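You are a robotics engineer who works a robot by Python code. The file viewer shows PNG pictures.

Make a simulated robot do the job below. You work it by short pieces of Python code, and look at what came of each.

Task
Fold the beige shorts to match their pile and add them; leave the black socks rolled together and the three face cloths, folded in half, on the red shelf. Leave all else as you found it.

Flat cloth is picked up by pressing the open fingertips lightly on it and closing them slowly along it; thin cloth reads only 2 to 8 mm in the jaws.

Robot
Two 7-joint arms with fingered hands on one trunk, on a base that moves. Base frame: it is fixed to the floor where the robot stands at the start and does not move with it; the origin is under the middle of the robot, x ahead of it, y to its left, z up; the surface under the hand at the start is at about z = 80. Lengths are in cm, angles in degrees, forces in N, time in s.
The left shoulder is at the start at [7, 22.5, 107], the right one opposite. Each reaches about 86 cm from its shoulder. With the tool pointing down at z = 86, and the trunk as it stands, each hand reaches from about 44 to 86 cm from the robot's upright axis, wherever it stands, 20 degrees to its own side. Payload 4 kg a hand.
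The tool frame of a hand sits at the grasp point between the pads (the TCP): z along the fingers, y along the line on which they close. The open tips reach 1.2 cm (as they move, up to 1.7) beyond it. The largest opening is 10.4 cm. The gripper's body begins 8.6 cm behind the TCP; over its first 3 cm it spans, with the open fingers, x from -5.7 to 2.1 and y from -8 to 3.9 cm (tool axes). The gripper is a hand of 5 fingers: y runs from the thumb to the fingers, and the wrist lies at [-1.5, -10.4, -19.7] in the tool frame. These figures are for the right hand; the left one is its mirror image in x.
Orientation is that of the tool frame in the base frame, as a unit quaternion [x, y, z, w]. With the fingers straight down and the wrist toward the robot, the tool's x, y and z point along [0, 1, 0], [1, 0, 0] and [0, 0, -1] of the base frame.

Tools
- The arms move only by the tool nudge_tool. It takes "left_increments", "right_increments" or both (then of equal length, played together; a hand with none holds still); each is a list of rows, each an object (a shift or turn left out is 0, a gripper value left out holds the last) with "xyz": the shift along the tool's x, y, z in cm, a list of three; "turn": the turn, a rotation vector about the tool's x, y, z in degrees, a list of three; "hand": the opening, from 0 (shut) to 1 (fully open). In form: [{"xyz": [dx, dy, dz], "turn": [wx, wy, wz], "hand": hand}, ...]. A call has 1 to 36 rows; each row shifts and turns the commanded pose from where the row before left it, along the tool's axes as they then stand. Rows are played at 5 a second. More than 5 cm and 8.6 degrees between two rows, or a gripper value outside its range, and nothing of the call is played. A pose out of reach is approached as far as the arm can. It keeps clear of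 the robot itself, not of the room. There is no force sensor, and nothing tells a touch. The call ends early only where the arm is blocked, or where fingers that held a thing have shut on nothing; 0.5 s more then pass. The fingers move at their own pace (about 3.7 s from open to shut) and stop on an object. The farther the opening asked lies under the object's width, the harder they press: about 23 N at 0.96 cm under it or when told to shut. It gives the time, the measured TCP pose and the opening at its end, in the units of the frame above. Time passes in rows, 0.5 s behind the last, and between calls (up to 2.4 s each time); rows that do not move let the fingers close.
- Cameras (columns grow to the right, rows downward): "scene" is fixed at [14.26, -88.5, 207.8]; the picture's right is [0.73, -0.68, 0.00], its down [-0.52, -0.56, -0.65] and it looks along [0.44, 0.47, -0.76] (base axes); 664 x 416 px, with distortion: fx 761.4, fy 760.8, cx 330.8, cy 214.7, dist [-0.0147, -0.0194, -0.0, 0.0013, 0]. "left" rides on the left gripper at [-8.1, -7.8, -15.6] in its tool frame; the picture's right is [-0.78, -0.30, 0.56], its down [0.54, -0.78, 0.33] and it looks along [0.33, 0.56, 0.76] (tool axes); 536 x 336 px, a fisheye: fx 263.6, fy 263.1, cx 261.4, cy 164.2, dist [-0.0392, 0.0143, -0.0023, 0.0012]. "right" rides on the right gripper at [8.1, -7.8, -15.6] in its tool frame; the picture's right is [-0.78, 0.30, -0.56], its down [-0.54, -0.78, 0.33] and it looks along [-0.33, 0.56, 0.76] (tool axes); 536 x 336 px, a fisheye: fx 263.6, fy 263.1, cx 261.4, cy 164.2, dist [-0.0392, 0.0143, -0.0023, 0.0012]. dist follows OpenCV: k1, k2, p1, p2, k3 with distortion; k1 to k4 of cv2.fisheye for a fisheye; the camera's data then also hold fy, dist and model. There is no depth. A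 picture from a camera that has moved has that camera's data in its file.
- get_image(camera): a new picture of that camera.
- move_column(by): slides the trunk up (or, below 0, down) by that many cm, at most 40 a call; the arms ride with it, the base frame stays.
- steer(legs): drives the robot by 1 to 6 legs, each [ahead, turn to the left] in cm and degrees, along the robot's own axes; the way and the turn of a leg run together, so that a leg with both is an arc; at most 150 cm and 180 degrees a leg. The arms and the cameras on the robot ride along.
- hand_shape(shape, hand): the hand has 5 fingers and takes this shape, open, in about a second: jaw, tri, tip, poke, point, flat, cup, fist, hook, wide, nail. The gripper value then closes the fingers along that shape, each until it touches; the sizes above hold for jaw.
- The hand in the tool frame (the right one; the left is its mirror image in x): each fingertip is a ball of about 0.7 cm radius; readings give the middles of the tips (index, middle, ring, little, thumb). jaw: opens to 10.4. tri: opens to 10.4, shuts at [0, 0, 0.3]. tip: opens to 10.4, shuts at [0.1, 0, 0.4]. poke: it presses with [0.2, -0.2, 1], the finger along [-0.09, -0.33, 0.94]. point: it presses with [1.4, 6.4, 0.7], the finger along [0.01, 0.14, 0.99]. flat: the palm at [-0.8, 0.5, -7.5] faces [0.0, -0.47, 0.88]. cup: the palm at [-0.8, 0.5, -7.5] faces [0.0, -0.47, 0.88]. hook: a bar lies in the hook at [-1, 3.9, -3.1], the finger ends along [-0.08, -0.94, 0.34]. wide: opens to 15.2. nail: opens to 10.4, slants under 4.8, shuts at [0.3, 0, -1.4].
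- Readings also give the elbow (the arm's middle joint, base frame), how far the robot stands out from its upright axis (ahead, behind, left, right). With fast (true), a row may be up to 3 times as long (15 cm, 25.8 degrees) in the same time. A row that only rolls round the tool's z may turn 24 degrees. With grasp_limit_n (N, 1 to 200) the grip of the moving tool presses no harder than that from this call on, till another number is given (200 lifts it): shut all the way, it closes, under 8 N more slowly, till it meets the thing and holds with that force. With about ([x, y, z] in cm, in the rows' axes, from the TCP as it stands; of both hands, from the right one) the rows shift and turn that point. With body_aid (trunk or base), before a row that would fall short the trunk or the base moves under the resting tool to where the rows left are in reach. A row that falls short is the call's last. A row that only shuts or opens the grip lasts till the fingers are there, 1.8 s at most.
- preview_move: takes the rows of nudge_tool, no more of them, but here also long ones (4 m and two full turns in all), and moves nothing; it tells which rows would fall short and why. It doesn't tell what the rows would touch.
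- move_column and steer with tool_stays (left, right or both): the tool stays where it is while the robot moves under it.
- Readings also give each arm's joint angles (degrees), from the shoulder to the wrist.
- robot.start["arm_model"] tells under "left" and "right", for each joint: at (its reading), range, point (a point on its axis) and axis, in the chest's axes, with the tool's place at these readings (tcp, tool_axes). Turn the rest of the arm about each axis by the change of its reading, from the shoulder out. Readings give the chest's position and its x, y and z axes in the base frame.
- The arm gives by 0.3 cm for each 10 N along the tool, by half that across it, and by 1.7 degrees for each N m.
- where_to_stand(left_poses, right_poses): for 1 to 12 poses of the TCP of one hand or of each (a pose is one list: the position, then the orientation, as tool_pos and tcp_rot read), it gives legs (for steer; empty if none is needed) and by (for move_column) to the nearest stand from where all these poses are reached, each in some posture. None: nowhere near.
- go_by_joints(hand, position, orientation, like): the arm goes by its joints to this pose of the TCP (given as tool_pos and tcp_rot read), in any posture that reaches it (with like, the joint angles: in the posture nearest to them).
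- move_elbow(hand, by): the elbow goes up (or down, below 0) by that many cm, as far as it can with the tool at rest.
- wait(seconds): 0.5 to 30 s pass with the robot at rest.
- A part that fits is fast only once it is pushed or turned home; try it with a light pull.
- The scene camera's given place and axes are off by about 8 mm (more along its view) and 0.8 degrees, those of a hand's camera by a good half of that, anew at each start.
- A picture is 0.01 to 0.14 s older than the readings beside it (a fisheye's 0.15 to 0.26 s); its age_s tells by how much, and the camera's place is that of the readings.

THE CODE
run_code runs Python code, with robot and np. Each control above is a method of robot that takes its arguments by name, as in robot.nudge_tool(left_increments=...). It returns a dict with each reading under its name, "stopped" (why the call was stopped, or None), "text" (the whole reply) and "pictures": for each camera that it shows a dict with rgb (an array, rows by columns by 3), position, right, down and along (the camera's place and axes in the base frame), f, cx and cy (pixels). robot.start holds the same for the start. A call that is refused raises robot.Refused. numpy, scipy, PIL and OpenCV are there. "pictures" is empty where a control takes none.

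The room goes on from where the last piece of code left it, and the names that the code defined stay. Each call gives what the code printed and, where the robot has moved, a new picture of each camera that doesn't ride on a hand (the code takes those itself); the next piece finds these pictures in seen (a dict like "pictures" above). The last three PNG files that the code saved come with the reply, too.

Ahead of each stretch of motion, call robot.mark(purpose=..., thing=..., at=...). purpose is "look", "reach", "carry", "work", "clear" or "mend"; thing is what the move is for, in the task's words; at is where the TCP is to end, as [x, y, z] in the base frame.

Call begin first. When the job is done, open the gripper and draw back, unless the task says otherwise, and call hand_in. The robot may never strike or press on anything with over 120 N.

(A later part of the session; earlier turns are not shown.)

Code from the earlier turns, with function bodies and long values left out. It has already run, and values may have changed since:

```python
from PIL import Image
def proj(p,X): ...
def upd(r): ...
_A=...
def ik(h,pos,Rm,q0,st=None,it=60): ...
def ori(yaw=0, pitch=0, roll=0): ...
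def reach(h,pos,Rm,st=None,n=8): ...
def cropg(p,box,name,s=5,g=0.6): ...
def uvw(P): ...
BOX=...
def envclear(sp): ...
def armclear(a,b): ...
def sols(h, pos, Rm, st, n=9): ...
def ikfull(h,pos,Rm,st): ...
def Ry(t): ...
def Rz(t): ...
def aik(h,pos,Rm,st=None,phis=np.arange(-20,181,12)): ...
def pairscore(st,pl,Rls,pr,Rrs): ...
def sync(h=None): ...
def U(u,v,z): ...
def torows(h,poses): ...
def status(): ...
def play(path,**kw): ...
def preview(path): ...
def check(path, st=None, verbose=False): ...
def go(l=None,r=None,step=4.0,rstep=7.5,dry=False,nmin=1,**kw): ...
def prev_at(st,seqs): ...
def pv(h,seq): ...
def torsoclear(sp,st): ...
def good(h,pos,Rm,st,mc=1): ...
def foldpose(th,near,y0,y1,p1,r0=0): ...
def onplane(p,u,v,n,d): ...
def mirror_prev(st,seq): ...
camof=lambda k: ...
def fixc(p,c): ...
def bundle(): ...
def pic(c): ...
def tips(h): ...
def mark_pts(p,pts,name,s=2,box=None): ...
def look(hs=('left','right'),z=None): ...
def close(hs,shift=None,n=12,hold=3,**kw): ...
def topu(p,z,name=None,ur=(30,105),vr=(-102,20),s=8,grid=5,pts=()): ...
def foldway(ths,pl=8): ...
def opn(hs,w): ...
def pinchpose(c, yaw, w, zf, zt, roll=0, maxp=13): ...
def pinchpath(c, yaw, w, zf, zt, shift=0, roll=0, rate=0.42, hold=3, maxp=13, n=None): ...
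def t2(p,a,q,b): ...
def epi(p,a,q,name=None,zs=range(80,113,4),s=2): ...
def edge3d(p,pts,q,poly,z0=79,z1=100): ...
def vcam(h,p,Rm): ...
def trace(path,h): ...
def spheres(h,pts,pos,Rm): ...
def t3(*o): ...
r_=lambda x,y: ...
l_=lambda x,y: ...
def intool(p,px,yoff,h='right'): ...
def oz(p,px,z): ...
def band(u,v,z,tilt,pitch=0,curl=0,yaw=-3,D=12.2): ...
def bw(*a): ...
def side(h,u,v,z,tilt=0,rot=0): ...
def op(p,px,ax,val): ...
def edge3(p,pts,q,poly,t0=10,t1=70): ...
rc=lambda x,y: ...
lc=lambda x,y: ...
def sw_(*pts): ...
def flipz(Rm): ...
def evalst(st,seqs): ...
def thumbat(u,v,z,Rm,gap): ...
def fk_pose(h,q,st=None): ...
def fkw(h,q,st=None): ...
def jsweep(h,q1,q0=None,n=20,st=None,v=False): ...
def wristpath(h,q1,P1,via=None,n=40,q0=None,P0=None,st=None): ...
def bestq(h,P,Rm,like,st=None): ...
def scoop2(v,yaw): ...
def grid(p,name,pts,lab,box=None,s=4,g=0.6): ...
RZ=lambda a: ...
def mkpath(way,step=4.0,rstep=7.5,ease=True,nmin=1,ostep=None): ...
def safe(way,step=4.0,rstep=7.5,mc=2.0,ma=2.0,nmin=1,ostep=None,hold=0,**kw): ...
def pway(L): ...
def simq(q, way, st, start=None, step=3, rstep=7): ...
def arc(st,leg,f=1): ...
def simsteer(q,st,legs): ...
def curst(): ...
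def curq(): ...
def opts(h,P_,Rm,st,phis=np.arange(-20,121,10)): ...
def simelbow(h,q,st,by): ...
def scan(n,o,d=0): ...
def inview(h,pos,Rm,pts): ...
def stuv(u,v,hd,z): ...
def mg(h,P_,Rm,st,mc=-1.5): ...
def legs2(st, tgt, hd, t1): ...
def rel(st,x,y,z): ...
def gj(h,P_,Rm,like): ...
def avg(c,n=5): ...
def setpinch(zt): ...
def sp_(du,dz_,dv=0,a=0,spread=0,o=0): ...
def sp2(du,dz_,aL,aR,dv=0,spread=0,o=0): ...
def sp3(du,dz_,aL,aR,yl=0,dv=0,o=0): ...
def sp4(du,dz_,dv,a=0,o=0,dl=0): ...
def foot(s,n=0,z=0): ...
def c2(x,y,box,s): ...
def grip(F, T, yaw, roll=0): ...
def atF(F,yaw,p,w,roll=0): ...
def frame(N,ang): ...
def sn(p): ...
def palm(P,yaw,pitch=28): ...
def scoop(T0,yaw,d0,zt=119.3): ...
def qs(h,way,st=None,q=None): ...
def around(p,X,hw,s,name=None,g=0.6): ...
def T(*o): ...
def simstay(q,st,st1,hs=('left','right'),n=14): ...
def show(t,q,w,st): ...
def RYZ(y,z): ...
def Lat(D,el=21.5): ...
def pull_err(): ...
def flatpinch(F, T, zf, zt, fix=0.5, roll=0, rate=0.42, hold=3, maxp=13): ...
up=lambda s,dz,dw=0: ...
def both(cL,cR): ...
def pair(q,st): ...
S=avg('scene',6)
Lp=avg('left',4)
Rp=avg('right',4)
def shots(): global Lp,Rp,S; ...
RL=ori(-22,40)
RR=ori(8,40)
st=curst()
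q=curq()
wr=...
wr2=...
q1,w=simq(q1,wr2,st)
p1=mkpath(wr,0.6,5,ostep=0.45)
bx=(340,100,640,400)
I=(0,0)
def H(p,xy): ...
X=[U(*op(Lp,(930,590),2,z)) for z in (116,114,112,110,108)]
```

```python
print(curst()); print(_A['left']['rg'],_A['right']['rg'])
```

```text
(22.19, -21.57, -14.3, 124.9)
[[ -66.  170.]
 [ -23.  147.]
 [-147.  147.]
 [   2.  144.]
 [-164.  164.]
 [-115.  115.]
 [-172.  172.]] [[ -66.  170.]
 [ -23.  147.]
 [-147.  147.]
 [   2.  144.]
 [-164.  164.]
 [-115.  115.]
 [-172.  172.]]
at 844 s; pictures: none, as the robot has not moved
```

```python
BOX['pile']=([35,-99,80],[63,-69,90]); BOX['pink']=([37,-68,80],[58,-51,85])
poses={'C4':('left',U(68,-40,112),ori(-15,95)),'C4out':('left',U(60,-48,122),ori(-20,70)),'Lfin':('left',U(85.5,-51,121),ori(-20,20)),
 'C2':('right',U(66.5,-55.5,118.5),ori(5,50)),'C2lay':('right',U(86,-76.5,119),ori(20,35)),'C3':('right',U(66,-73,110),ori(5,90)),'Rfin':('right',U(85,-75,121),ori(0,20))}
def best(h,P_,Rm,st):
    b=None
    for q,sp,m in aik(h,P_,Rm,st,np.arange(-20,121,10)):
        c=envclear(sp); c.pop('red',None); redc=envclear(sp[:12])['red'] if 'red' in envclear(sp[:12]) else 99
        sc=min(m/4,min(c.values()),torsoclear(sp,st),redc,(q[3]-10)/4)
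        if b is None or sc>b[0]: b=(round(sc,1),q.round().astype(int).tolist())
    return b or (-9,None)
res=[]
for bu in (8,12,15,18,22):
  for hd in (-14,-22,-30):
    for cz in (112,118,125,132):
        b=U(bu,-22,0); st=(b[0],b[1],hd,cz)
        r={k:best(*v,st)[0] for k,v in poses.items()}
        res.append((min(r.values()),bu,hd,cz,r))
res.sort(key=lambda x:-x[0])
for r in res[:14]: print(r)
print(uvw([22.19,-21.57,0]))
```

```text
(1.0, 18, -14, 118, {'C4': np.float64(7.5), 'C4out': np.float64(2.2), 'Lfin': np.float64(1.3), 'C2': np.float64(2.6), 'C2lay': 1.0, 'C3': 4.6, 'Rfin': 2.1})
(1.0, 18, -14, 125, {'C4': np.float64(7.3), 'C4out': np.float64(2.8), 'Lfin': np.float64(2.4), 'C2': np.float64(2.4), 'C2lay': 1.0, 'C3': 4.6, 'Rfin': 2.1})
(1.0, 18, -14, 132, {'C4': np.float64(6.9), 'C4out': np.float64(3.5), 'Lfin': np.float64(2.8), 'C2': np.float64(3.1), 'C2lay': 1.0, 'C3': 4.6, 'Rfin': 2.1})
(np.float64(1.0), 22, -14, 118, {'C4': 6.9, 'C4out': np.float64(1.0), 'Lfin': np.float64(2.5), 'C2': np.float64(1.0), 'C2lay': 1.0, 'C3': 4.6, 'Rfin': 2.1})
(1.0, 22, -14, 132, {'C4': np.float64(6.9), 'C4out': np.float64(2.7), 'Lfin': np.float64(3.4), 'C2': np.float64(1.5), 'C2lay': 1.0, 'C3': 4.6, 'Rfin': 2.1})
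(1.0, 22, -22, 118, {'C4': 6.8, 'C4out': np.float64(1.8), 'Lfin': np.float64(5.8), 'C2': np.float64(2.3), 'C2lay': 1.0, 'C3': 4.6, 'Rfin': 2.1})
(1.0, 22, -22, 125, {'C4': np.float64(8.5), 'C4out': np.float64(2.9), 'Lfin': np.float64(6.3), 'C2': np.float64(2.1), 'C2lay': 1.0, 'C3': 4.6, 'Rfin': 2.1})
(1.0, 22, -22, 132, {'C4': np.float64(8.0), 'C4out': np.float64(4.0), 'Lfin': np.float64(6.5), 'C2': np.float64(2.7), 'C2lay': 1.0, 'C3': 4.6, 'Rfin': 2.1})
(np.float64(0.8), 22, -14, 125, {'C4': np.float64(7.2), 'C4out': np.float64(1.8), 'Lfin': np.float64(3.2), 'C2': np.float64(0.8), 'C2lay': 1.0, 'C3': 4.6, 'Rfin': 2.1})
(np.float64(0.4), 22, -14, 112, {'C4': 6.1, 'C4out': np.float64(0.4), 'Lfin': np.float64(1.5), 'C2': np.float64(1.9), 'C2lay': 1.0, 'C3': 4.6, 'Rfin': 2.1})
(-9, 8, -14, 112, {'C4': np.float64(8.1), 'C4out': np.float64(4.8), 'Lfin': -9, 'C2': np.float64(8.0), 'C2lay': -9, 'C3': 4.6, 'Rfin': -9})
(-9, 8, -14, 118, {'C4': np.float64(7.9), 'C4out': np.float64(4.7), 'Lfin': -9, 'C2': np.float64(7.3), 'C2lay': -9, 'C3': 4.6, 'Rfin': -9})
(-9, 8, -14, 125, {'C4': np.float64(7.5), 'C4out': np.float64(5.0), 'Lfin': -9, 'C2': np.float64(7.1), 'C2lay': -9, 'C3': 4.6, 'Rfin': -9})
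(-9, 8, -14, 132, {'C4': np.float64(6.6), 'C4out': np.float64(5.1), 'Lfin': -9, 'C2': np.float64(7.6), 'C2lay': -9, 'C3': 4.6, 'Rfin': -9})
[ 23.30625121 -20.35877341   0.        ]
at 844 s; pictures: none, as the robot has not moved
```

```python
st=curst(); q=curq()
for dz,leg in [(-7,[-9,-5]),(0,[-9,-5]),(0,[-6,-6]),(-4,[-7,-6])]:
    print('=====',dz,leg)
    s1=(*st[:3],st[3]+dz); q1,w=simstay(q,st,s1); show('col',q1,w,s1)
    s2=arc(s1,leg); q2,w=simstay(q1,s1,s2); show('steer',q2,w,s2); print(uvw([s2[0],s2[1],0]).round(1),s2[2:])
    way={'left':[(U(66,-33,122),ori(-22,60),7),(U(61,-38,111),ori(-15,95),7),(U(68,-40.5,111),ori(-15,95),7)],'right':[(U(68,-62,126),ori(0,38),3),(U(62,-55,121),ori(-10,45),3),(U(66.5,-55,118.5),ori(-10,45),3)]}
    q3,w=simq(q2,way,s2); show('pinch',q3,w,s2)
    way={'left':[(U(62,-42,117),ori(-20,80),0)],'right':[(U(70,-66,124),ori(10,40),0)]}
    q4,w=simq(q3,way,s2); show('lift',q4,w,s2)
    s3=arc(s2,[-leg[0]-1,0]); q5,w=simstay(q4,s2,s3); show('fwd',q5,w,s3)
    way={'left':[(U(62,-46,120),ori(-22,72),0),(U(62,-48,122),ori(-25,70),0)],'right':[(U(80,-75,124),ori(22,38),0),(U(86,-76.5,119),ori(25,35),0)]}
    q6,w=simq(q5,way,s3); show('lay',q6,w,s3)
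    way={'right':[(U(78,-82,125),ori(15,45),3),(U(62,-78,118),ori(5,75),7),(U(66,-73,110),ori(5,90),7)]}
    q7,w=simq(q6,way,s3); show('C3',q7,w,s3)
    way={'left':[(U(64,-50,128),ori(-22,55),0),(U(74,-51,131),ori(-22,35),0),(U(85.5,-51,121),ori(-20,20),0)],'right':[(U(62,-74,122),ori(5,60),0),(U(73,-75,131),ori(3,35),0),(U(85,-75,121),ori(0,20),0)]}
    q8,w=simq(q7,way,s3); show('flip',q8,w,s3)
```

```text
===== -7 [-9, -5]
col {'l': ([81, 11, -42, 114, 24, -103, 45], [67, -1, 114]), 'r': ([74, 55, -21, 89, 83, -78, -7], [39, -74, 114])} {'left': (8.0, 'red', 1.0), 'right': (4.9, 'sideshelf', 0.08)}
steer {'l': ([80, 16, -40, 101, 23, -91, 39], [60, 0, 114]), 'r': ([86, 36, -29, 60, 78, -74, -22], [36, -67, 118])} {'left': (8.2, 'red', 0.08), 'right': (5.0, 'sideshelf', 1.0)}
[ 14.6 -18.2   0. ] (-19.3, 117.9)
pinch {'l': ([61, 7, -93, 93, -71, -94, 91], [56, -5, 102]), 'r': ([54, 49, -31, 125, 28, -67, 43], [27, -70, 106])} {'left': (5.3, 'red', 13), 'left_lim': (14, 10), 'right': (4.8, 'sideshelf', 1), 'right_lim': (13, 10), 'arms': (12.4, 12)}
lift {'l': ([64, 3, -83, 111, -53, -96, 71], [56, -7, 104]), 'r': ([69, 54, -30, 88, 82, -55, -7], [26, -72, 112])} {'left': (5.7, 'red', 0), 'left_lim': (19, 5), 'right': (4.6, 'sideshelf', 5), 'right_lim': (22, 0), 'arms': (12.5, 0)}
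fwd {'l': ([62, -2, -89, 121, -59, -106, 62], [62, -12, 102]), 'r': ([60, 67, -24, 105, 86, -53, 2], [27, -76, 113])} {'left': (7.0, 'torso', 1.0), 'right': (4.3, 'sideshelf', 0.85)}
lay {'l': ([65, -13, -75, 114, -42, -102, 56], [61, -18, 105]), 'r': ([98, 28, -32, 7, 96, -75, -70], [47, -66, 124])} {'left': (7.0, 'torso', 0), 'left_lim': (9, 0), 'right': (1.0, 'socks', 8), 'right_lim': (5, 8), 'arms': (-0.2, 8), 'right_un': (0.2, 8)}
C3 {'l': ([65, -13, -75, 114, -42, -102, 56], [61, -18, 105]), 'r': ([60, 33, 4, 3, 149, -109, -121], [41, -68, 106])} {'left': (7.7, 'red', 0), 'left_lim': (10, 0), 'right': (-5.0, 'side', 8), 'right_lim': (1, 0), 'arms': (-0.1, 0), 'right_un': (14.4, 11)}
flip {'l': ([86, -20, -36, 54, 3, -88, 40], [61, -21, 118]), 'r': ([109, 20, -68, 3, 98, -70, -40], [48, -62, 129])} {'left': (3.2, 'red', 18), 'left_lim': (1, 6), 'right': (-5.0, 'side', 6), 'right_un': (16.6, 7), 'right_lim': (1, 0), 'arms': (4.4, 0)}
===== 0 [-9, -5]
col {'l': ([72, 15, -46, 121, 18, -98, 48], [66, 1, 116]), 'r': ([58, 59, -17, 95, 85, -69, -9], [36, -74, 118])} {'left': (9.7, 'red', 0.08), 'right': (4.6, 'sideshelf', 0.08)}
steer {'l': ([71, 19, -44, 107, 18, -86, 44], [59, 2, 116]), 'r': ([75, 39, -28, 68, 79, -68, -22], [34, -68, 120])} {'left': (9.9, 'red', 0.08), 'right': (1.9, 'sideshelf', 1.0)}
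[ 14.6 -18.2   0. ] (-19.3, 124.9)
pinch {'l': ([51, 5, -91, 84, -80, -92, 98], [53, -5, 104]), 'r': ([39, 47, -26, 126, 18, -61, 43], [24, -69, 108])} {'left': (5.3, 'red', 13), 'left_lim': (15, 4), 'right': (0.6, 'sideshelf', 3), 'right_lim': (10, 10), 'arms': (12.4, 12)}
lift {'l': ([52, 4, -84, 107, -64, -90, 76], [53, -6, 105]), 'r': ([59, 58, -31, 93, 84, -45, -9], [23, -73, 117])} {'left': (5.7, 'red', 0), 'left_lim': (24, 0), 'right': (-0.5, 'sideshelf', 5), 'right_lim': (20, 0), 'arms': (12.5, 0)}
fwd {'l': ([48, 1, -90, 116, -71, -98, 67], [58, -9, 103]), 'r': ([48, 73, -26, 110, 87, -38, 0], [22, -77, 119])} {'left': (7.0, 'torso', 1.0), 'right': (-2.9, 'sideshelf', 1.0)}
lay {'l': ([51, -10, -79, 113, -54, -95, 58], [57, -15, 105]), 'r': ([84, 33, -32, 22, 102, -71, -68], [45, -68, 124])} {'left': (7.0, 'torso', 0), 'left_lim': (13, 7), 'right': (-2.4, 'sideshelf', 0), 'right_lim': (20, 8), 'arms': (2.0, 8)}
C3 {'l': ([51, -10, -79, 113, -54, -95, 58], [57, -15, 105]), 'r': ([7, 16, 29, 90, 137, -52, -102], [25, -55, 94])} {'left': (8.0, 'torso', 0), 'left_lim': (13, 0), 'right': (1.2, 'sideshelf', 6), 'right_lim': (23, 0), 'arms': (2.4, 0)}
flip {'l': ([75, -20, -36, 61, -4, -87, 40], [61, -21, 118]), 'r': ([-60, 137, 52, 58, 135, -33, -22], [38, -71, 136])} {'left': (3.8, 'red', 15), 'left_lim': (1, 4), 'right': (-6.4, 'sideshelf', 8), 'right_lim': (6, 16), 'arms': (6.4, 16)}
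===== 0 [-6, -6]
col {'l': ([72, 15, -46, 121, 18, -98, 48], [66, 1, 116]), 'r': ([58, 59, -17, 95, 85, -69, -9], [36, -74, 118])} {'left': (9.7, 'red', 0.08), 'right': (4.6, 'sideshelf', 0.08)}
steer {'l': ([70, 21, -43, 114, 18, -92, 45], [63, 2, 116]), 'r': ([72, 42, -27, 76, 79, -69, -18], [35, -70, 119])} {'left': (9.8, 'red', 0.08), 'right': (2.1, 'sideshelf', 1.0)}
[ 17.5 -18.9   0. ] (-20.3, 124.9)
pinch {'l': ([54, 7, -97, 90, -78, -99, 95], [57, -5, 105]), 'r': ([37, 48, -25, 132, 18, -63, 44], [25, -70, 108])} {'left': (5.3, 'red', 13), 'left_lim': (10, 4), 'right': (0.4, 'sideshelf', 3), 'right_lim': (5, 10), 'arms': (12.4, 12)}
lift {'l': ([55, 4, -90, 111, -63, -98, 74], [57, -7, 106]), 'r': ([56, 61, -29, 99, 84, -44, -6], [23, -74, 117])} {'left': (5.7, 'red', 0), 'left_lim': (16, 0), 'right': (-1.0, 'sideshelf', 5), 'right_lim': (14, 0), 'arms': (12.5, 0)}
fwd {'l': ([53, 2, -94, 117, -68, -104, 68], [60, -10, 105]), 'r': ([49, 70, -26, 109, 85, -40, 0], [23, -76, 118])} {'left': (7.1, 'torso', 1.0), 'right': (-2.4, 'sideshelf', 1.0)}
lay {'l': ([56, -8, -81, 114, -51, -99, 61], [59, -15, 107]), 'r': ([87, 30, -32, 16, 101, -71, -71], [46, -67, 125])} {'left': (7.1, 'torso', 0), 'left_lim': (11, 0), 'right': (-2.0, 'sideshelf', 0), 'right_lim': (14, 8), 'arms': (1.9, 8)}
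C3 {'l': ([56, -8, -81, 114, -51, -99, 61], [59, -15, 107]), 'r': ([8, 16, 28, 89, 137, -53, -102], [25, -55, 94])} {'left': (7.6, 'red', 0), 'left_lim': (15, 0), 'right': (1.4, 'sideshelf', 5), 'right_lim': (18, 0), 'arms': (2.3, 0)}
flip {'l': ([74, -19, -35, 62, -6, -87, 39], [61, -21, 118]), 'r': ([-59, 140, 48, 57, 143, -32, -26], [38, -70, 137])} {'left': (3.7, 'red', 15), 'left_lim': (1, 5), 'right': (-6.2, 'sideshelf', 7), 'right_lim': (7, 16), 'arms': (6.4, 16)}
===== -4 [-7, -6]
col {'l': ([77, 13, -44, 117, 21, -101, 47], [67, 0, 115]), 'r': ([67, 57, -19, 92, 84, -74, -8], [38, -74, 115])} {'left': (8.6, 'red', 1.0), 'right': (4.7, 'sideshelf', 0.08)}
steer {'l': ([76, 19, -41, 109, 21, -93, 43], [62, 1, 115]), 'r': ([80, 39, -28, 69, 79, -72, -19], [36, -69, 118])} {'left': (8.8, 'red', 0.08), 'right': (3.8, 'sideshelf', 1.0)}
[ 16.5 -18.6   0. ] (-20.3, 120.9)
pinch {'l': ([59, 7, -96, 94, -73, -99, 92], [57, -5, 104]), 'r': ([47, 49, -29, 129, 24, -66, 45], [26, -71, 107])} {'left': (5.3, 'red', 13), 'left_lim': (10, 10), 'right': (3.0, 'sideshelf', 3), 'right_lim': (8, 10), 'arms': (12.4, 12)}
lift {'l': ([61, 3, -88, 113, -57, -99, 72], [58, -8, 105]), 'r': ([63, 57, -29, 94, 83, -51, -6], [25, -73, 114])} {'left': (5.7, 'red', 0), 'left_lim': (16, 0), 'right': (2.3, 'sideshelf', 5), 'right_lim': (17, 0), 'arms': (12.5, 0)}
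fwd {'l': ([59, 0, -92, 120, -62, -107, 65], [62, -11, 104]), 'r': ([56, 67, -25, 107, 85, -48, 1], [25, -76, 115])} {'left': (7.1, 'torso', 1.0), 'right': (1.6, 'sideshelf', 1.0)}
lay {'l': ([63, -10, -79, 115, -45, -102, 59], [61, -17, 106]), 'r': ([95, 27, -32, 7, 98, -73, -73], [46, -66, 125])} {'left': (6.7, 'red', 8), 'left_lim': (8, 0), 'right': (1.0, 'socks', 8), 'right_lim': (5, 8), 'arms': (0.5, 8)}
C3 {'l': ([63, -10, -79, 115, -45, -102, 59], [61, -17, 106]), 'r': ([57, 31, 4, 3, 151, -109, -124], [41, -68, 107])} {'left': (6.7, 'red', 0), 'left_lim': (13, 0), 'right': (-5.0, 'side', 8), 'right_lim': (1, 0), 'arms': (0.8, 0), 'right_un': (13.9, 10)}
flip {'l': ([80, -19, -34, 59, -2, -89, 39], [61, -22, 117]), 'r': ([106, 20, -67, 3, 99, -68, -42], [48, -62, 130])} {'left': (3.1, 'red', 17), 'left_lim': (1, 7), 'right': (-5.0, 'side', 7), 'right_un': (16.9, 7), 'right_lim': (1, 0), 'arms': (3.8, 0)}
at 844 s; pictures: none, as the robot has not moved
```

```python
st=curst(); q=curq()
for dz,leg,leg2 in [(-7,[-9,-5],[9,-3]),(-7,[-8,-6],[8,0])]:
    print('=====',dz,leg)
    s1=(*st[:3],st[3]+dz); q1,w=simstay(q,st,s1)
    s2=arc(s1,leg); q2,w=simstay(q1,s1,s2); show('steer',q2,w,s2); print(uvw([s2[0],s2[1],0]).round(1),s2[2:])
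    way={'left':[(U(66,-33,122),ori(-25,60),7),(U(62,-38,112),ori(-25,88),7),(U(68.5,-41,111.5),ori(-25,88),7)],'right':[(U(68,-62,126),ori(0,36),3),(U(63,-54,121),ori(-15,40),3),(U(67,-55,118.5),ori(-15,40),3)]}
    q3,w=simq(q2,way,s2); show('pinch',q3,w,s2)
    way={'left':[(U(65,-43,118),ori(-28,75),0)],'right':[(U(71,-66,122),ori(-5,40),0)]}
    q4,w=simq(q3,way,s2); show('lift',q4,w,s2)
    s3=arc(s2,leg2); q5,w=simstay(q4,s2,s3); show('fwd',q5,w,s3); print(uvw([s3[0],s3[1],0]).round(1),s3[2:])
    way={'left':[(U(66,-45,120),ori(-30,72),0),(U(66,-46,122),ori(-32,70),0)],'right':[(U(80,-75,123),ori(0,40),0),(U(86,-76.5,119),ori(0,40),0)]}
    q6,w=simq(q5,way,s3); show('lay',q6,w,s3); print(pair(q6,s3))
    way={'right':[(U(80,-81,124),ori(-5,45),3),(U(64,-78,118),ori(-10,70),7),(U(67,-73,110),ori(-10,85),7)]}
    q7,w=simq(q6,way,s3); show('C3',q7,w,s3); print(pair(q7,s3))
    way={'left':[(U(66,-49,126),ori(-32,58),0),(U(75,-51,131),ori(-32,42),0),(U(85.5,-51,121),ori(-30,25),0)],'right':[(U(63,-74,122),ori(-10,62),0),(U(74,-75,131),ori(-10,40),0),(U(85,-75,121),ori(-10,25),0)]}
    q8,w=simq(q7,way,s3); show('flip',q8,w,s3)
```

```text
===== -7 [-9, -5]
steer {'l': ([80, 16, -40, 101, 23, -91, 39], [60, 0, 114]), 'r': ([86, 36, -29, 60, 78, -74, -22], [36, -67, 118])} {'left': (8.2, 'red', 0.08), 'right': (5.0, 'sideshelf', 1.0)}
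[ 14.6 -18.2   0. ] (-19.3, 117.9)
pinch {'l': ([58, 12, -85, 101, -66, -80, 92], [56, -2, 101]), 'r': ([62, 47, -37, 122, 28, -77, 47], [29, -70, 108])} {'left': (3.8, 'red', 12), 'left_lim': (14, 5), 'right': (4.6, 'sideshelf', 2), 'right_lim': (15, 9), 'arms': (11.6, 10)}
lift {'l': ([63, 7, -76, 113, -42, -83, 72], [57, -5, 103]), 'r': ([66, 53, -32, 98, 56, -55, 18], [26, -72, 111])} {'left': (4.0, 'red', 0), 'left_lim': (30, 5), 'right': (5.3, 'sideshelf', 5), 'right_lim': (23, 0), 'arms': (11.5, 0)}
fwd {'l': ([60, 5, -80, 127, -49, -98, 62], [65, -10, 102]), 'r': ([61, 61, -29, 115, 57, -58, 27], [28, -76, 111])} {'left': (7.4, 'red', 0.08), 'right': (5.1, 'sideshelf', 0.23)}
[ 23.1 -21.    0. ] (-22.3, 117.9)
lay {'l': ([65, 1, -71, 124, -35, -95, 58], [65, -13, 104]), 'r': ([73, 40, -34, 65, 74, -47, -17], [39, -72, 112])} {'left': (6.6, 'red', 7), 'left_lim': (17, 0), 'right': (1.3, 'socks', 7), 'right_lim': (32, 0), 'arms': (10.4, 7)}
(np.float64(10.4), np.int64(14), np.int64(1), array([ 46., -45., 120.]), array([ 29., -56., 116.]), np.float64(2.8), np.float64(7.0))
C3 {'l': ([65, 1, -71, 124, -35, -95, 58], [65, -13, 104]), 'r': ([0, 42, 4, 110, 39, 15, 6], [17, -66, 93])} {'left': (6.6, 'red', 0), 'left_lim': (20, 0), 'right': (2.6, 'socks', 0), 'right_lim': (29, 9), 'arms': (10.6, 0)}
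(np.float64(15.7), np.int64(14), np.int64(0), array([ 46., -45., 120.]), array([ 21., -49., 113.]), np.float64(2.8), np.float64(7.0))
flip {'l': ([79, -11, -36, 72, 7, -88, 34], [65, -20, 113]), 'r': ([84, 36, -40, 64, 57, -65, 3], [42, -71, 116])} {'left': (-0.3, 'red', 12), 'left_lim': (10, 6), 'right': (2.4, 'socks', 15), 'right_lim': (20, 3), 'arms': (7.5, 15)}
===== -7 [-8, -6]
steer {'l': ([80, 17, -40, 104, 23, -93, 40], [62, 0, 114]), 'r': ([86, 36, -30, 62, 78, -74, -21], [36, -68, 118])} {'left': (8.1, 'red', 0.08), 'right': (5.1, 'sideshelf', 1.0)}
[ 15.6 -18.4   0. ] (-20.3, 117.9)
pinch {'l': ([59, 13, -87, 104, -65, -84, 91], [57, -2, 101]), 'r': ([62, 46, -37, 124, 28, -78, 47], [29, -70, 108])} {'left': (3.8, 'red', 12), 'left_lim': (12, 5), 'right': (4.7, 'sideshelf', 2), 'right_lim': (14, 9), 'arms': (11.6, 10)}
lift {'l': ([64, 8, -77, 115, -42, -86, 72], [58, -5, 104]), 'r': ([66, 53, -32, 99, 56, -55, 19], [27, -72, 111])} {'left': (4.0, 'red', 0), 'left_lim': (29, 4), 'right': (5.3, 'sideshelf', 5), 'right_lim': (22, 0), 'arms': (11.5, 0)}
fwd {'l': ([62, 4, -82, 126, -47, -98, 64], [65, -10, 103]), 'r': ([59, 65, -27, 116, 58, -57, 28], [27, -77, 112])} {'left': (7.4, 'red', 0.08), 'right': (5.0, 'sideshelf', 0.46)}
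[ 23.2 -20.8   0. ] (-20.3, 117.9)
lay {'l': ([67, 0, -72, 122, -34, -95, 60], [65, -12, 105]), 'r': ([72, 44, -33, 67, 75, -47, -16], [39, -72, 112])} {'left': (6.3, 'red', 7), 'left_lim': (17, 0), 'right': (1.3, 'socks', 7), 'right_lim': (31, 0), 'arms': (10.0, 7)}
(np.float64(10.0), np.int64(14), np.int64(1), array([ 46., -45., 120.]), array([ 30., -56., 115.]), np.float64(2.8), np.float64(7.0))
C3 {'l': ([67, 0, -72, 122, -34, -95, 60], [65, -12, 105]), 'r': ([-4, 43, 8, 111, 41, 16, 5], [17, -66, 94])} {'left': (6.3, 'red', 0), 'left_lim': (20, 0), 'right': (2.6, 'socks', 0), 'right_lim': (28, 10), 'arms': (10.1, 0)}
(np.float64(15.0), np.int64(14), np.int64(0), array([ 46., -45., 120.]), array([ 22., -49., 113.]), np.float64(2.8), np.float64(7.0))
flip {'l': ([80, -13, -38, 69, 9, -86, 35], [64, -19, 114]), 'r': ([-42, 146, 26, 66, -32, 20, 169], [37, -67, 137])} {'left': (0.0, 'red', 14), 'left_lim': (9, 6), 'right': (-6.2, 'sideshelf', 7), 'right_lim': (1, 9), 'arms': (7.5, 15)}
at 844 s; pictures: none, as the robot has not moved
```

```python
s1=(*st[:3],st[3]-7); q1,w=simstay(q,st,s1); show('col',q1,w,s1)
s2,w=simsteer(q1,s1,[[-9,-5]]); print(s2,w,{h:uvw(fkw(h,q1[h],s2)[0]).round(1) for h in q1})
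way={'left':[(U(63,-36,119),ori(-25,62),7),(U(61,-37.5,113),ori(-25,85),7)],'right':[(U(62,-60,124),ori(-5,36),3),(U(62,-54.5,121.5),ori(-15,40),3)]}
q3,w=simq(q1,way,s2); show('pre',q3,w,s2)
for h in way: print(h,inview(h,way[h][-1][0],way[h][-1][1],[U(66,-56,117.8),U(69.5,-39,109.5),U(66,-55,100)]))
```

```text
col {'l': ([81, 11, -42, 114, 24, -103, 45], [67, -1, 114]), 'r': ([74, 55, -21, 89, 83, -78, -7], [39, -74, 114])} {'left': (8.0, 'red', 1.0), 'right': (4.9, 'sideshelf', 0.08)}
(np.float64(13.576858163805495), np.float64(-18.969539162556842), -19.3, 117.9) {'left': (8.0, 'red', np.float64(0.0)), 'right': (3.5, 'sideshelf', np.float64(0.91)), 'base': (np.float64(6.1), 'leg')} {'left': array([ 67.7, -33.3, 127.1]), 'right': array([ 62.6, -68. , 127.1])}
pre {'l': ([62, 14, -92, 119, -61, -94, 81], [57, -1, 102]), 'r': ([65, 51, -32, 130, 35, -84, 48], [28, -71, 110])} {'left': (9.6, 'red', 4), 'left_lim': (13, 0), 'right': (3.7, 'sideshelf', 0), 'right_lim': (14, 8), 'arms': (12.3, 8)}
left [[818, 228], [612, 519], [975, 517]]
right [[471, 436], [102, 366], [298, 612]]
at 844 s; pictures: none, as the robot has not moved
```

```python
robot.mark(purpose='reach',thing='cream face cloth',at=U(62,-54.5,121.5).round(1).tolist())
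upd(robot.move_column(by=-7,tool_stays='both')); sync(); status()
s2,w=simsteer(curq(),curst(),[[-9,-5]]); print(w)
if min(w['left'][0],w['right'][0])>2.5:
    r=upd(robot.steer(legs=[[-9,-5]])); print(r['stopped']); sync(); status()
    safe(way,step=3,rstep=6.5,mc=2.5,ostep=0.6)
shots()
Image.fromarray(Rp['rgb']).resize((1072,672),Image.BICUBIC).save('r.png')
Image.fromarray(Lp['rgb']).resize((1072,672),Image.BICUBIC).save('l.png')
```

```text
left [ 76.3  -35.02 127.22] err [0. 0. 0.] 0.0 w 3.51 elbow [67.7, -4.7, 114.4] q [82.0, 11.0, -42.0, 114.0, 24.0, -103.0, 45.0]
right [ 72.28 -69.98 127.19] err [0. 0. 0.] 0.0 w 3.24 elbow [35.6, -76.0, 114.4] q [75.0, 56.0, -22.0, 88.0, 84.0, -78.0, -7.0]
base [22.19, -21.57, -14.3] chest [22.62, -21.79, 117.7] t 846.1
{'left': (8.1, 'red', np.float64(0.0)), 'right': (3.4, 'sideshelf', np.float64(0.91)), 'base': (np.float64(6.1), 'leg')}
None
left [ 66.31 -37.04 127.01] err [0. 0. 0.] 0.0 w 3.51 elbow [60.3, -6.1, 114.4] q [82.0, 11.0, -42.0, 114.0, 24.0, -103.0, 45.0]
right [ 59.3  -71.45 127.01] err [0. 0. 0.] 0.0 w 3.24 elbow [22.0, -74.3, 114.3] q [74.0, 56.0, -22.0, 88.0, 84.0, -77.0, -7.0]
base [13.92, -18.93, -19.4] chest [13.99, -19.16, 117.71] t 847.8
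(11, {'left': (9.6, 'red', 6), 'right': (3.6, 'sideshelf', 0), 'arms': (12.3, 10)}, {'left': [57.0, -4.0, 103.0], 'right': [24.0, -73.0, 110.0]})
left [ 58.8  -40.71 113.07] err [-0.12 -0.02  0.07] 0.2 w 6.83 elbow [57.4, -4.4, 103.5] q [64.0, 14.0, -95.0, 120.0, -60.0, -97.0, 82.0]
right [ 58.82 -57.67 121.53] err [-0.19  0.05  0.03] 0.2 w 2.92 elbow [24.0, -72.9, 110.3] q [66.0, 51.0, -32.0, 131.0, 35.0, -85.0, 48.0]
base [13.92, -18.93, -19.4] chest [13.83, -19.12, 117.77] t 850.4
at 850 s; pictures: scene, r.png, l.png
```

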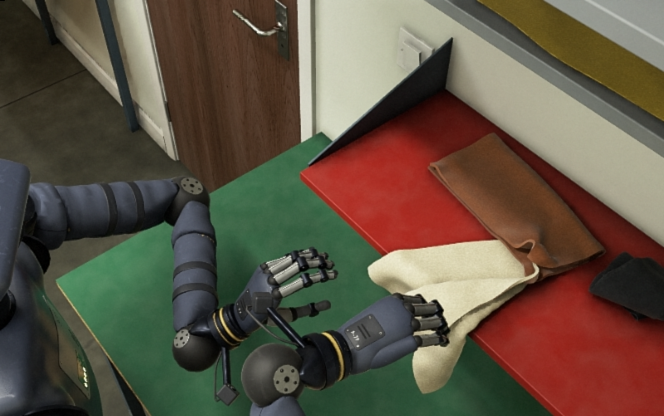

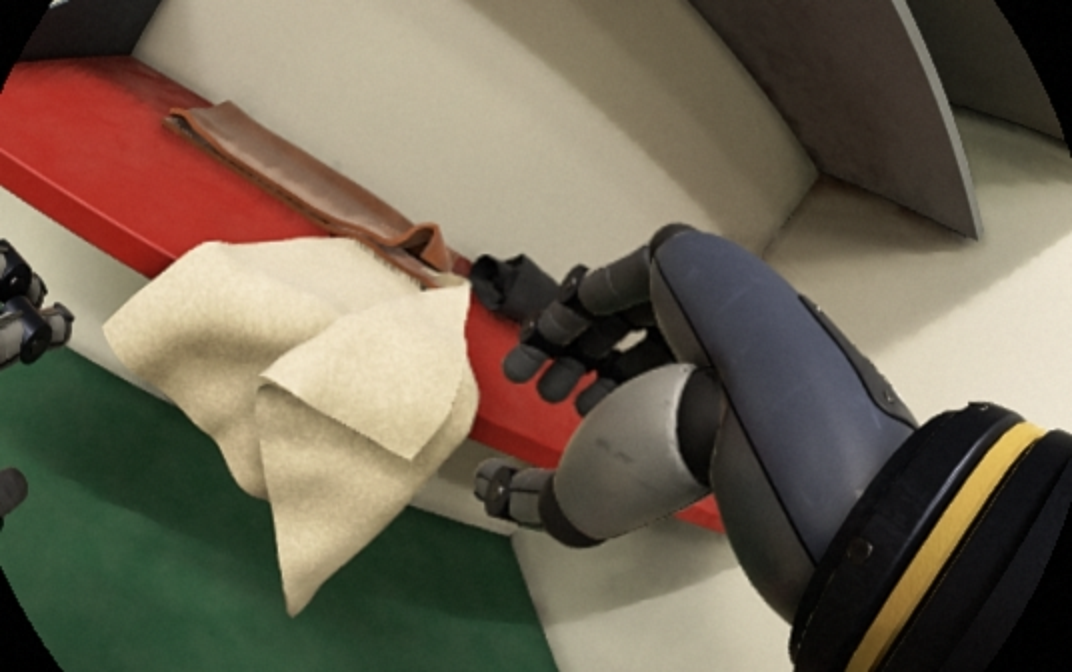

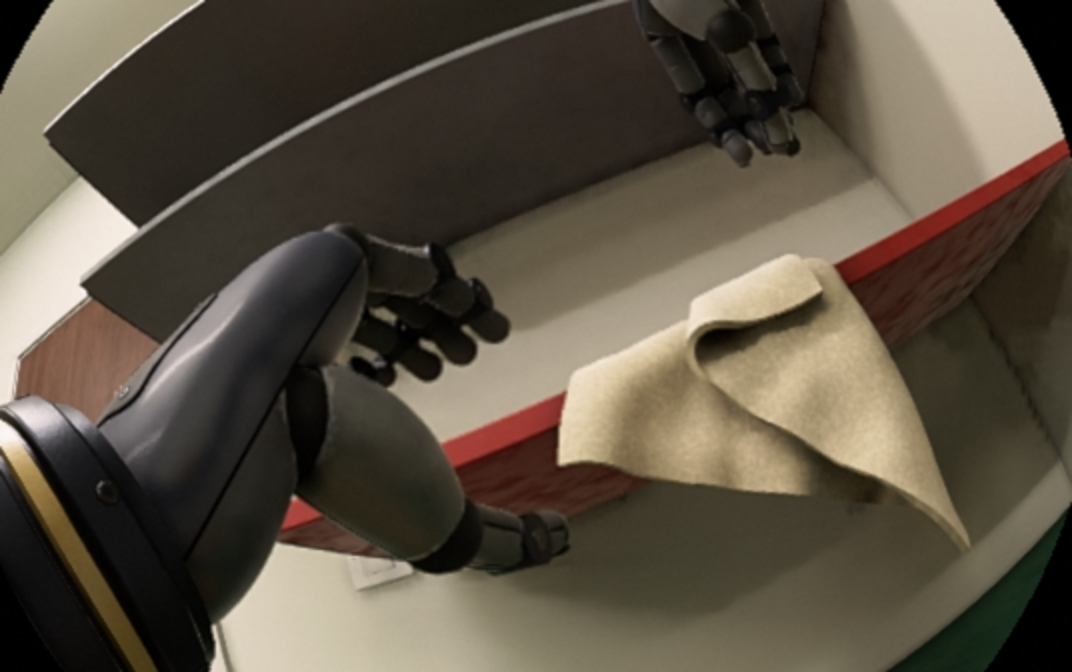

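```python
print('C4',t2(Lp,(559,464),Rp,(103,331)))
print('left edge at shelf',t2(Lp,(573,373),Rp,(207,241)))
print('C2',t2(Lp,(822,291),Rp,(411,458)))
print('C3',t2(Lp,(968,550),Rp,(291,616)))
print('pleat',t2(Lp,(690,335),Rp,(261,376)))
print('C4 S',T((S,((368.3-340)*3,(266.7-100)*3),bx,3),H(Lp,(559,464))))
# outer edge points from C4, by the epipolar lines
def epi(p,px,q,poly):
    best=None
    for a,b in zip(poly[:-1],poly[1:]):
        for f in np.linspace(0,1,30):
            x=np.array(a)*(1-f)+np.array(b)*f; X,e=t2(p,px,q,x)
            if best is None or e<best[1]: best=(X,e,x.round())
    return best
for px in [(590,463),(620,470),(660,481),(730,487)]: print(px,epi(Lp,px,Rp,[(103,331),(125,368),(170,398),(215,440),(240,488),(265,500)]))
for px in [(790,308),(755,320),(720,326)]: print(px,epi(Lp,px,Rp,[(411,458),(261,376)]))
cropg(Lp,(260,110,440,260),'l.png',6,0.8); cropg(Rp,(40,100,260,320),'r.png',4,0.9)
```

```text
C4 (array([ 68.3, -38.4, 112.7]), 0.13)
left edge at shelf (array([ 71.3, -41.2, 118.1]), 0.29)
C2 (array([ 67.1, -54.9, 114.6]), 0.14)
C3 (array([ 66.3, -54.5,  98.7]), 0.22)
pleat (array([ 67. , -46.6, 115.6]), 0.12)
C4 S (array([ 68.9, -38.3, 112.9]), [0.04, 0.04])
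(590, 463) (array([ 68. , -39.6, 112.1]), 0.01, array([117., 355.]))
(620, 470) (array([ 68.4, -40.8, 111.3]), 0.02, array([136., 375.]))
(660, 481) (array([ 69.5, -42.5, 110.1]), 0.02, array([162., 393.]))
(730, 487) (array([ 70.1, -45.6, 108.3]), 0.02, array([207., 433.]))
(790, 308) (array([ 67.5, -52.6, 114.7]), 0.02, array([370., 435.]))
(755, 320) (array([ 67.5, -50.4, 115. ]), 0.05, array([333., 416.]))
(720, 326) (array([ 67.1, -48.4, 115.4]), 0.01, array([297., 396.]))
at 850 s; pictures: l.png, r.png
```

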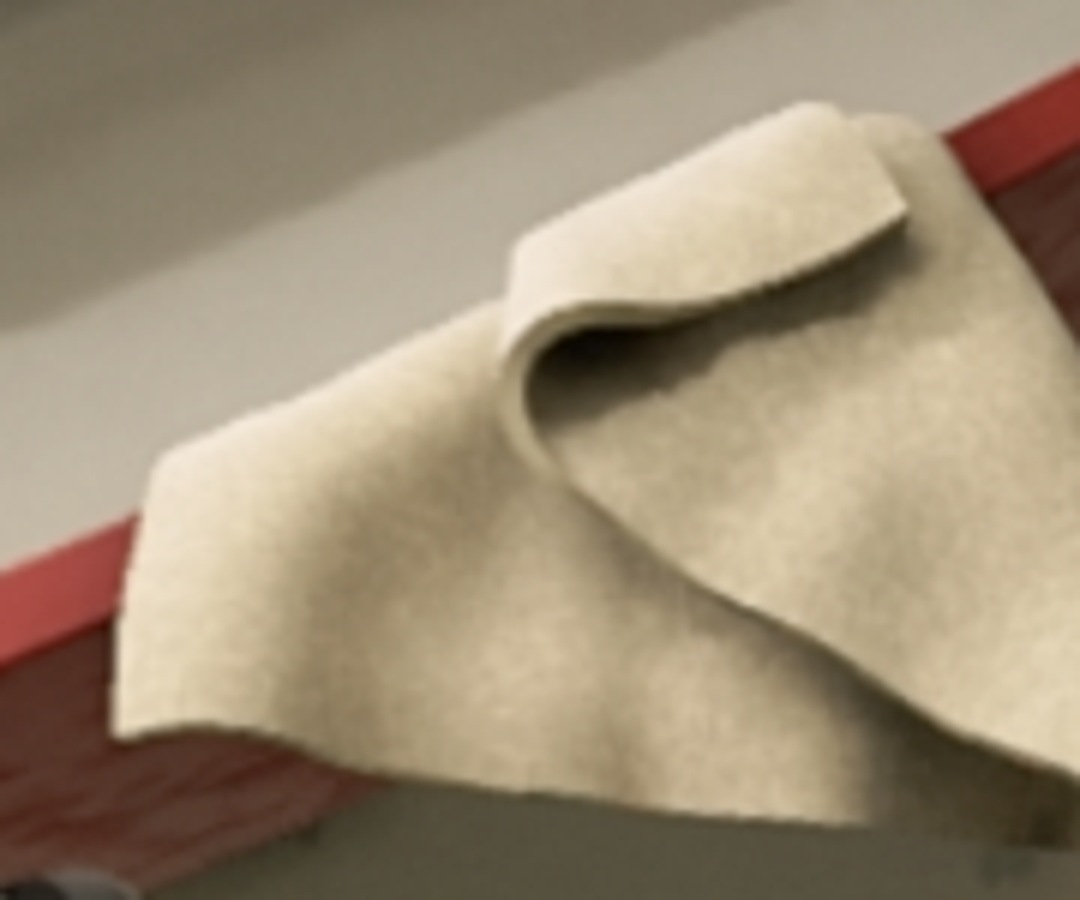

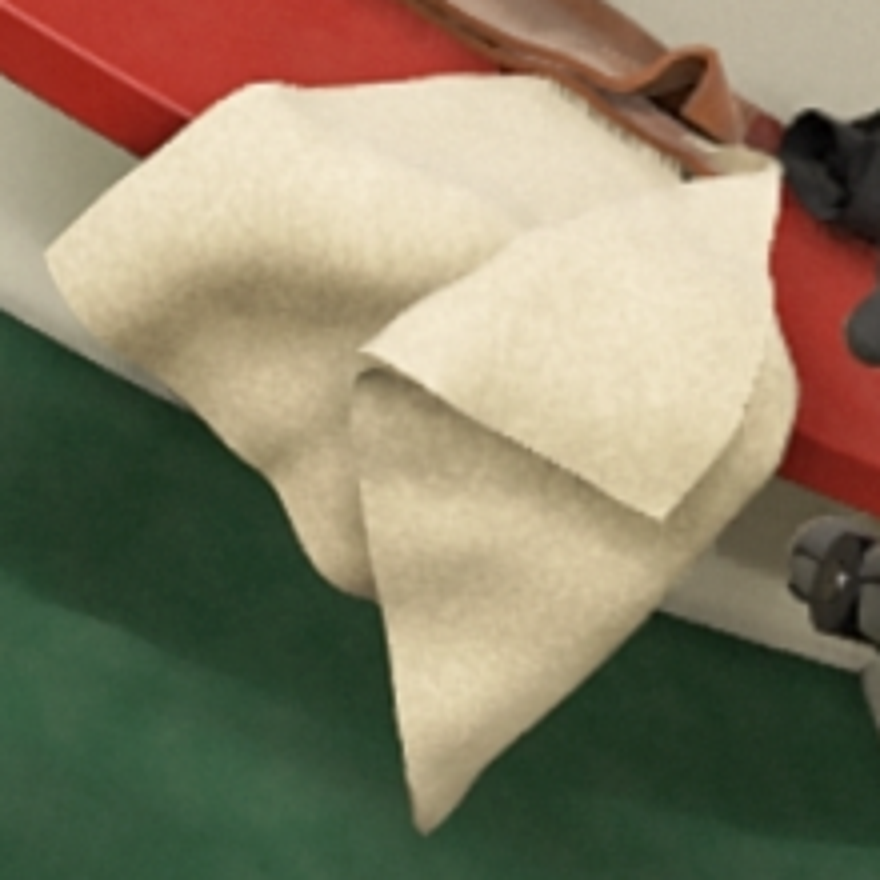

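```python
def TP(Tuv,yaw,pitch,w,roll=0):
    # pose with the thumb tip's middle at Tuv
    Rm=ori(yaw,pitch,roll); return (U(*Tuv)-Rm@np.array([0,-(w/2+0.78),0.27]),Rm,w)
def Fof(ps): return uvw(ps[0]+ps[1]@np.array([0,ps[2]/2+0.7,0.42])).round(1)
st=curst(); q=curq()
for yr,pr in [(-15,75),(0,75),(0,80),(-8,78)]:
    wR=[TP((63.5,-53,113.2),yr,pr,5.5),TP((68.4,-53.4,113.1),yr,pr,5.5),TP((68.2,-53.4,114.6),yr,pr,4),TP((67.2,-53.3,115.8),yr,pr-3,0)]
    wL=[(U(60,-31,113),ori(-25,85),8)]*4
    q1,w=simq(q,{'right':wR},st); show((yr,pr),q1,w,st); print([Fof(x) for x in wR]); print(pair(q1,st))
    q1,w=simq(q,{'right':wR,'left':wL},st); show('  Laside',q1,w,st)
    q2,w=simq(q1,{'right':[(U(68,-62,122),ori(-5,55),0),(U(72,-68,123),ori(-5,42),0)]},st); show('  lift',q2,w,st)
```

```text
(-15, 75) {'l': ([64, 14, -95, 120, -60, -97, 82], [58, -1, 103]), 'r': ([36, 45, -35, 128, -27, -50, 69], [24, -68, 99])} {'left': (11.2, 'red', 0), 'left_lim': (18, 0), 'right': (5.4, 'red', 7), 'right_lim': (6, 2), 'arms': (2.0, 6)}
[array([ 65.4, -53.4, 119.9]), array([ 70.3, -53.8, 119.8]), array([ 69.7, -53.7, 119.9]), array([ 67.8, -53.4, 117.2])]
(np.float64(2.0), np.int64(11), np.int64(14), array([ 52., -32., 112.]), array([ 51., -41., 114.]), np.float64(4.3), np.float64(2.8))
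  Laside {'l': ([63, 24, -97, 131, -63, -99, 81], [58, 5, 104]), 'r': ([36, 45, -35, 128, -27, -50, 69], [24, -68, 99])} {'left': (10.6, 'torso', 4), 'left_lim': (13, 4), 'right': (5.4, 'red', 7), 'right_lim': (6, 2), 'arms': (7.8, 5)}
  lift {'l': ([63, 24, -97, 131, -63, -99, 81], [58, 5, 104]), 'r': ([80, 61, -53, 94, 63, -43, 21], [24, -74, 116])} {'left': (10.6, 'torso', 0), 'left_lim': (13, 0), 'right': (2.4, 'sideshelf', 7), 'right_lim': (16, 0), 'arms': (9.5, 0)}
(0, 75) {'l': ([64, 14, -95, 120, -60, -97, 82], [58, -1, 103]), 'r': ([29, 49, -24, 124, -12, -27, 65], [20, -68, 99])} {'left': (11.2, 'red', 0), 'left_lim': (18, 0), 'right': (5.2, 'red', 8), 'right_lim': (7, 2), 'arms': (4.9, 6)}
[array([ 65.4, -52.9, 119.9]), array([ 70.3, -53.3, 119.8]), array([ 69.8, -53.3, 119.9]), array([ 67.8, -53.3, 117.2])]
(np.float64(6.6), np.int64(14), np.int64(14), array([ 42., -39., 106.]), array([ 48., -46., 114.]), np.float64(2.8), np.float64(2.8))
  Laside {'l': ([63, 24, -97, 131, -63, -99, 81], [58, 5, 104]), 'r': ([29, 49, -24, 124, -12, -27, 65], [20, -68, 99])} {'left': (10.6, 'torso', 5), 'left_lim': (13, 5), 'right': (5.2, 'red', 8), 'right_lim': (7, 2), 'arms': (9.8, 5)}
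  lift {'l': ([63, 24, -97, 131, -63, -99, 81], [58, 5, 104]), 'r': ([80, 61, -53, 94, 63, -42, 21], [24, -74, 116])} {'left': (10.6, 'torso', 0), 'left_lim': (13, 0), 'right': (2.3, 'sideshelf', 7), 'right_lim': (20, 0), 'arms': (12.7, 0)}
(0, 80) {'l': ([64, 14, -95, 120, -60, -97, 82], [58, -1, 103]), 'r': ([25, 44, -21, 123, -23, -21, 70], [20, -67, 97])} {'left': (11.2, 'red', 0), 'left_lim': (18, 0), 'right': (5.3, 'red', 8), 'right_lim': (7, 2), 'arms': (3.8, 6)}
[array([ 64.9, -52.9, 120. ]), array([ 69.8, -53.3, 119.9]), array([ 69.3, -53.3, 120. ]), array([ 67.7, -53.3, 117.2])]
(np.float64(5.8), np.int64(14), np.int64(14), array([ 42., -39., 106.]), array([ 48., -46., 112.]), np.float64(2.8), np.float64(2.8))
  Laside {'l': ([63, 24, -97, 131, -63, -99, 81], [58, 5, 104]), 'r': ([25, 44, -21, 123, -23, -21, 70], [20, -67, 97])} {'left': (10.6, 'torso', 5), 'left_lim': (13, 5), 'right': (5.3, 'red', 8), 'right_lim': (7, 2), 'arms': (9.1, 5)}
  lift {'l': ([63, 24, -97, 131, -63, -99, 81], [58, 5, 104]), 'r': ([83, 62, -57, 94, 63, -41, 22], [24, -74, 117])} {'left': (10.6, 'torso', 0), 'left_lim': (13, 0), 'right': (1.9, 'sideshelf', 7), 'right_lim': (21, 0), 'arms': (12.1, 0)}
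(-8, 78) {'l': ([64, 14, -95, 120, -60, -97, 82], [58, -1, 103]), 'r': ([29, 45, -28, 126, -27, -36, 72], [22, -67, 98])} {'left': (11.2, 'red', 0), 'left_lim': (18, 0), 'right': (5.5, 'red', 8), 'right_lim': (6, 2), 'arms': (3.6, 6)}
[array([ 65.1, -53.1, 120. ]), array([ 70. , -53.5, 119.9]), array([ 69.5, -53.5, 119.9]), array([ 67.7, -53.3, 117.2])]
(np.float64(4.2), np.int64(11), np.int64(14), array([ 52., -32., 112.]), array([ 50., -43., 113.]), np.float64(4.3), np.float64(2.8))
  Laside {'l': ([63, 24, -97, 131, -63, -99, 81], [58, 5, 104]), 'r': ([29, 45, -28, 126, -27, -36, 72], [22, -67, 98])} {'left': (10.6, 'torso', 5), 'left_lim': (13, 5), 'right': (5.5, 'red', 8), 'right_lim': (6, 2), 'arms': (8.0, 5)}
  lift {'l': ([63, 24, -97, 131, -63, -99, 81], [58, 5, 104]), 'r': ([81, 61, -54, 94, 63, -42, 22], [24, -74, 116])} {'left': (10.6, 'torso', 0), 'left_lim': (13, 0), 'right': (2.2, 'sideshelf', 7), 'right_lim': (18, 0), 'arms': (11.1, 0)}
at 850 s; pictures: none, as the robot has not moved
```

```python
wR=[TP((63.8,-53.3,113.6),0,72,5.5),TP((66.3,-53.3,113.1),0,75,5.5),TP((68.3,-53.3,113.1),0,75,5.5)]
robot.mark(purpose='reach',thing='cream face cloth',at=wR[-1][0].round(1).tolist())
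safe({'right':wR},step=1.5,rstep=6,ostep=0.5,hold=1)
print([uvw(x).round(1).tolist() for x in tips('right')])
shots()
cropg(Rp,(160,130,340,310),'r.png',5,0.8); cropg(Lp,(300,60,480,240),'l.png',5,0.8)
```

```text
(10, {'left': (11.1, 'red', 0), 'right': (4.2, 'red', 9), 'arms': (5.5, 6)}, {'left': [57.0, -4.0, 103.0], 'right': [19.0, -67.0, 97.0]})
left [ 58.76 -40.65 113.07] err [-0.16  0.04  0.07] 0.2 w 6.83 elbow [57.4, -4.4, 103.4] q [64.0, 14.0, -94.0, 120.0, -60.0, -97.0, 81.0]
right [ 65.92 -56.8  116.64] err [-0.1   0.06  0.06] 0.2 w 5.42 elbow [18.6, -67.4, 96.5] q [28.0, 42.0, -22.0, 120.0, -14.0, -23.0, 61.0]
base [13.92, -18.93, -19.4] chest [13.83, -19.12, 117.67] t 852.7
[[70.1, -52.5, 119.8], [70.2, -54.2, 119.9], [69.9, -56.0, 120.1], [68.8, -57.4, 120.5], [68.2, -53.3, 113.1]]
at 854 s; pictures: scene, r.png, l.png
```

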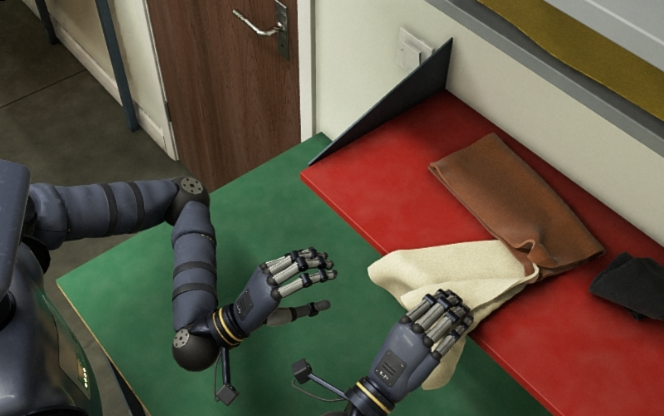

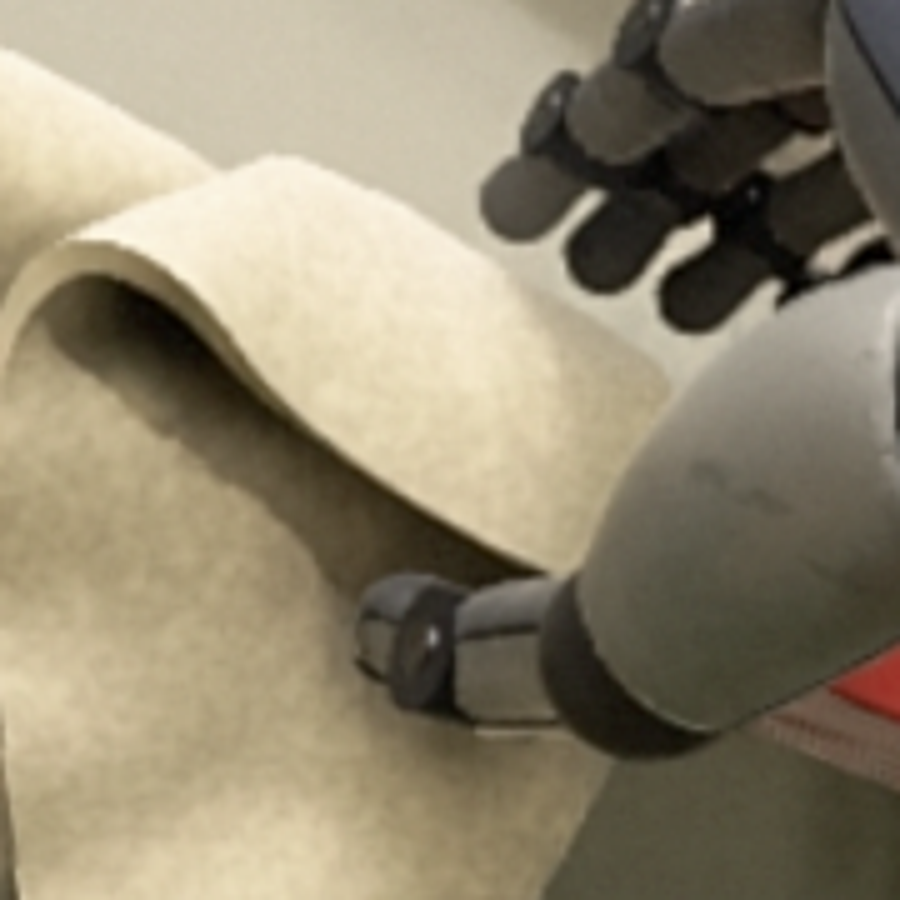

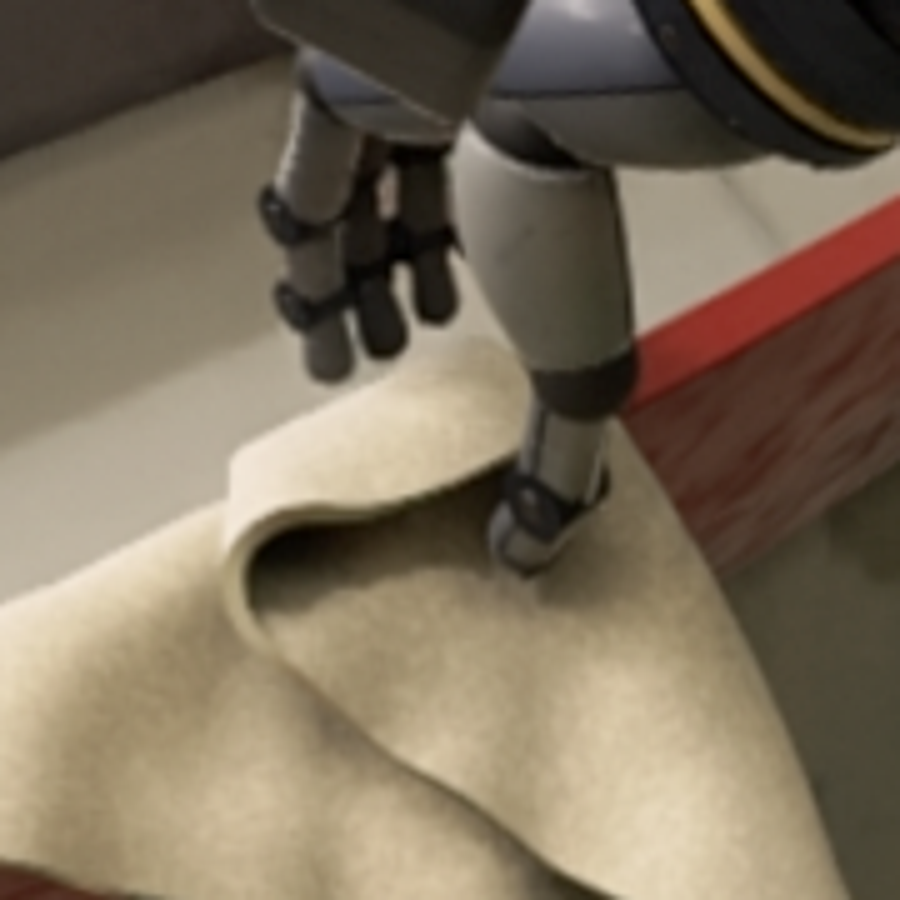

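```python
wR=[TP((68.1,-53.3,114.6),0,75,4),TP((67.6,-53.3,115.7),0,74,2),TP((67.4,-53.3,116.2),0,72,0)]
robot.mark(purpose='reach',thing='cream face cloth',at=wR[-1][0].round(1).tolist())
safe({'right':wR},step=0.8,rstep=6,ostep=0.45,hold=4)
print([uvw(x).round(1).tolist() for x in tips('right')])
shots()
cropg(Rp,(160,130,340,310),'r.png',5,0.8); cropg(Lp,(300,60,480,240),'l.png',5,0.8)
```

```text
(14, {'left': (11.1, 'red', 0), 'right': (4.3, 'red', 0), 'arms': (6.4, 0)}, {'left': [57.0, -4.0, 103.0], 'right': [17.0, -69.0, 99.0]})
left [ 58.76 -40.65 113.07] err [-0.16  0.04  0.07] 0.2 w 6.83 elbow [57.4, -4.4, 103.4] q [64.0, 14.0, -94.0, 120.0, -60.0, -97.0, 81.0]
right [ 64.37 -56.81 117.1 ] err [-0.08  0.    0.07] 0.1 w 0.59 elbow [17.4, -69.2, 98.5] q [30.0, 47.0, -23.0, 124.0, -8.0, -27.0, 61.0]
base [13.92, -18.93, -19.4] chest [13.83, -19.12, 117.67] t 858.3
[[68.0, -52.5, 118.0], [68.1, -54.3, 118.0], [67.6, -56.1, 117.7], [66.6, -57.5, 118.2], [67.2, -53.0, 116.7]]
at 859 s; pictures: scene, r.png, l.png
```

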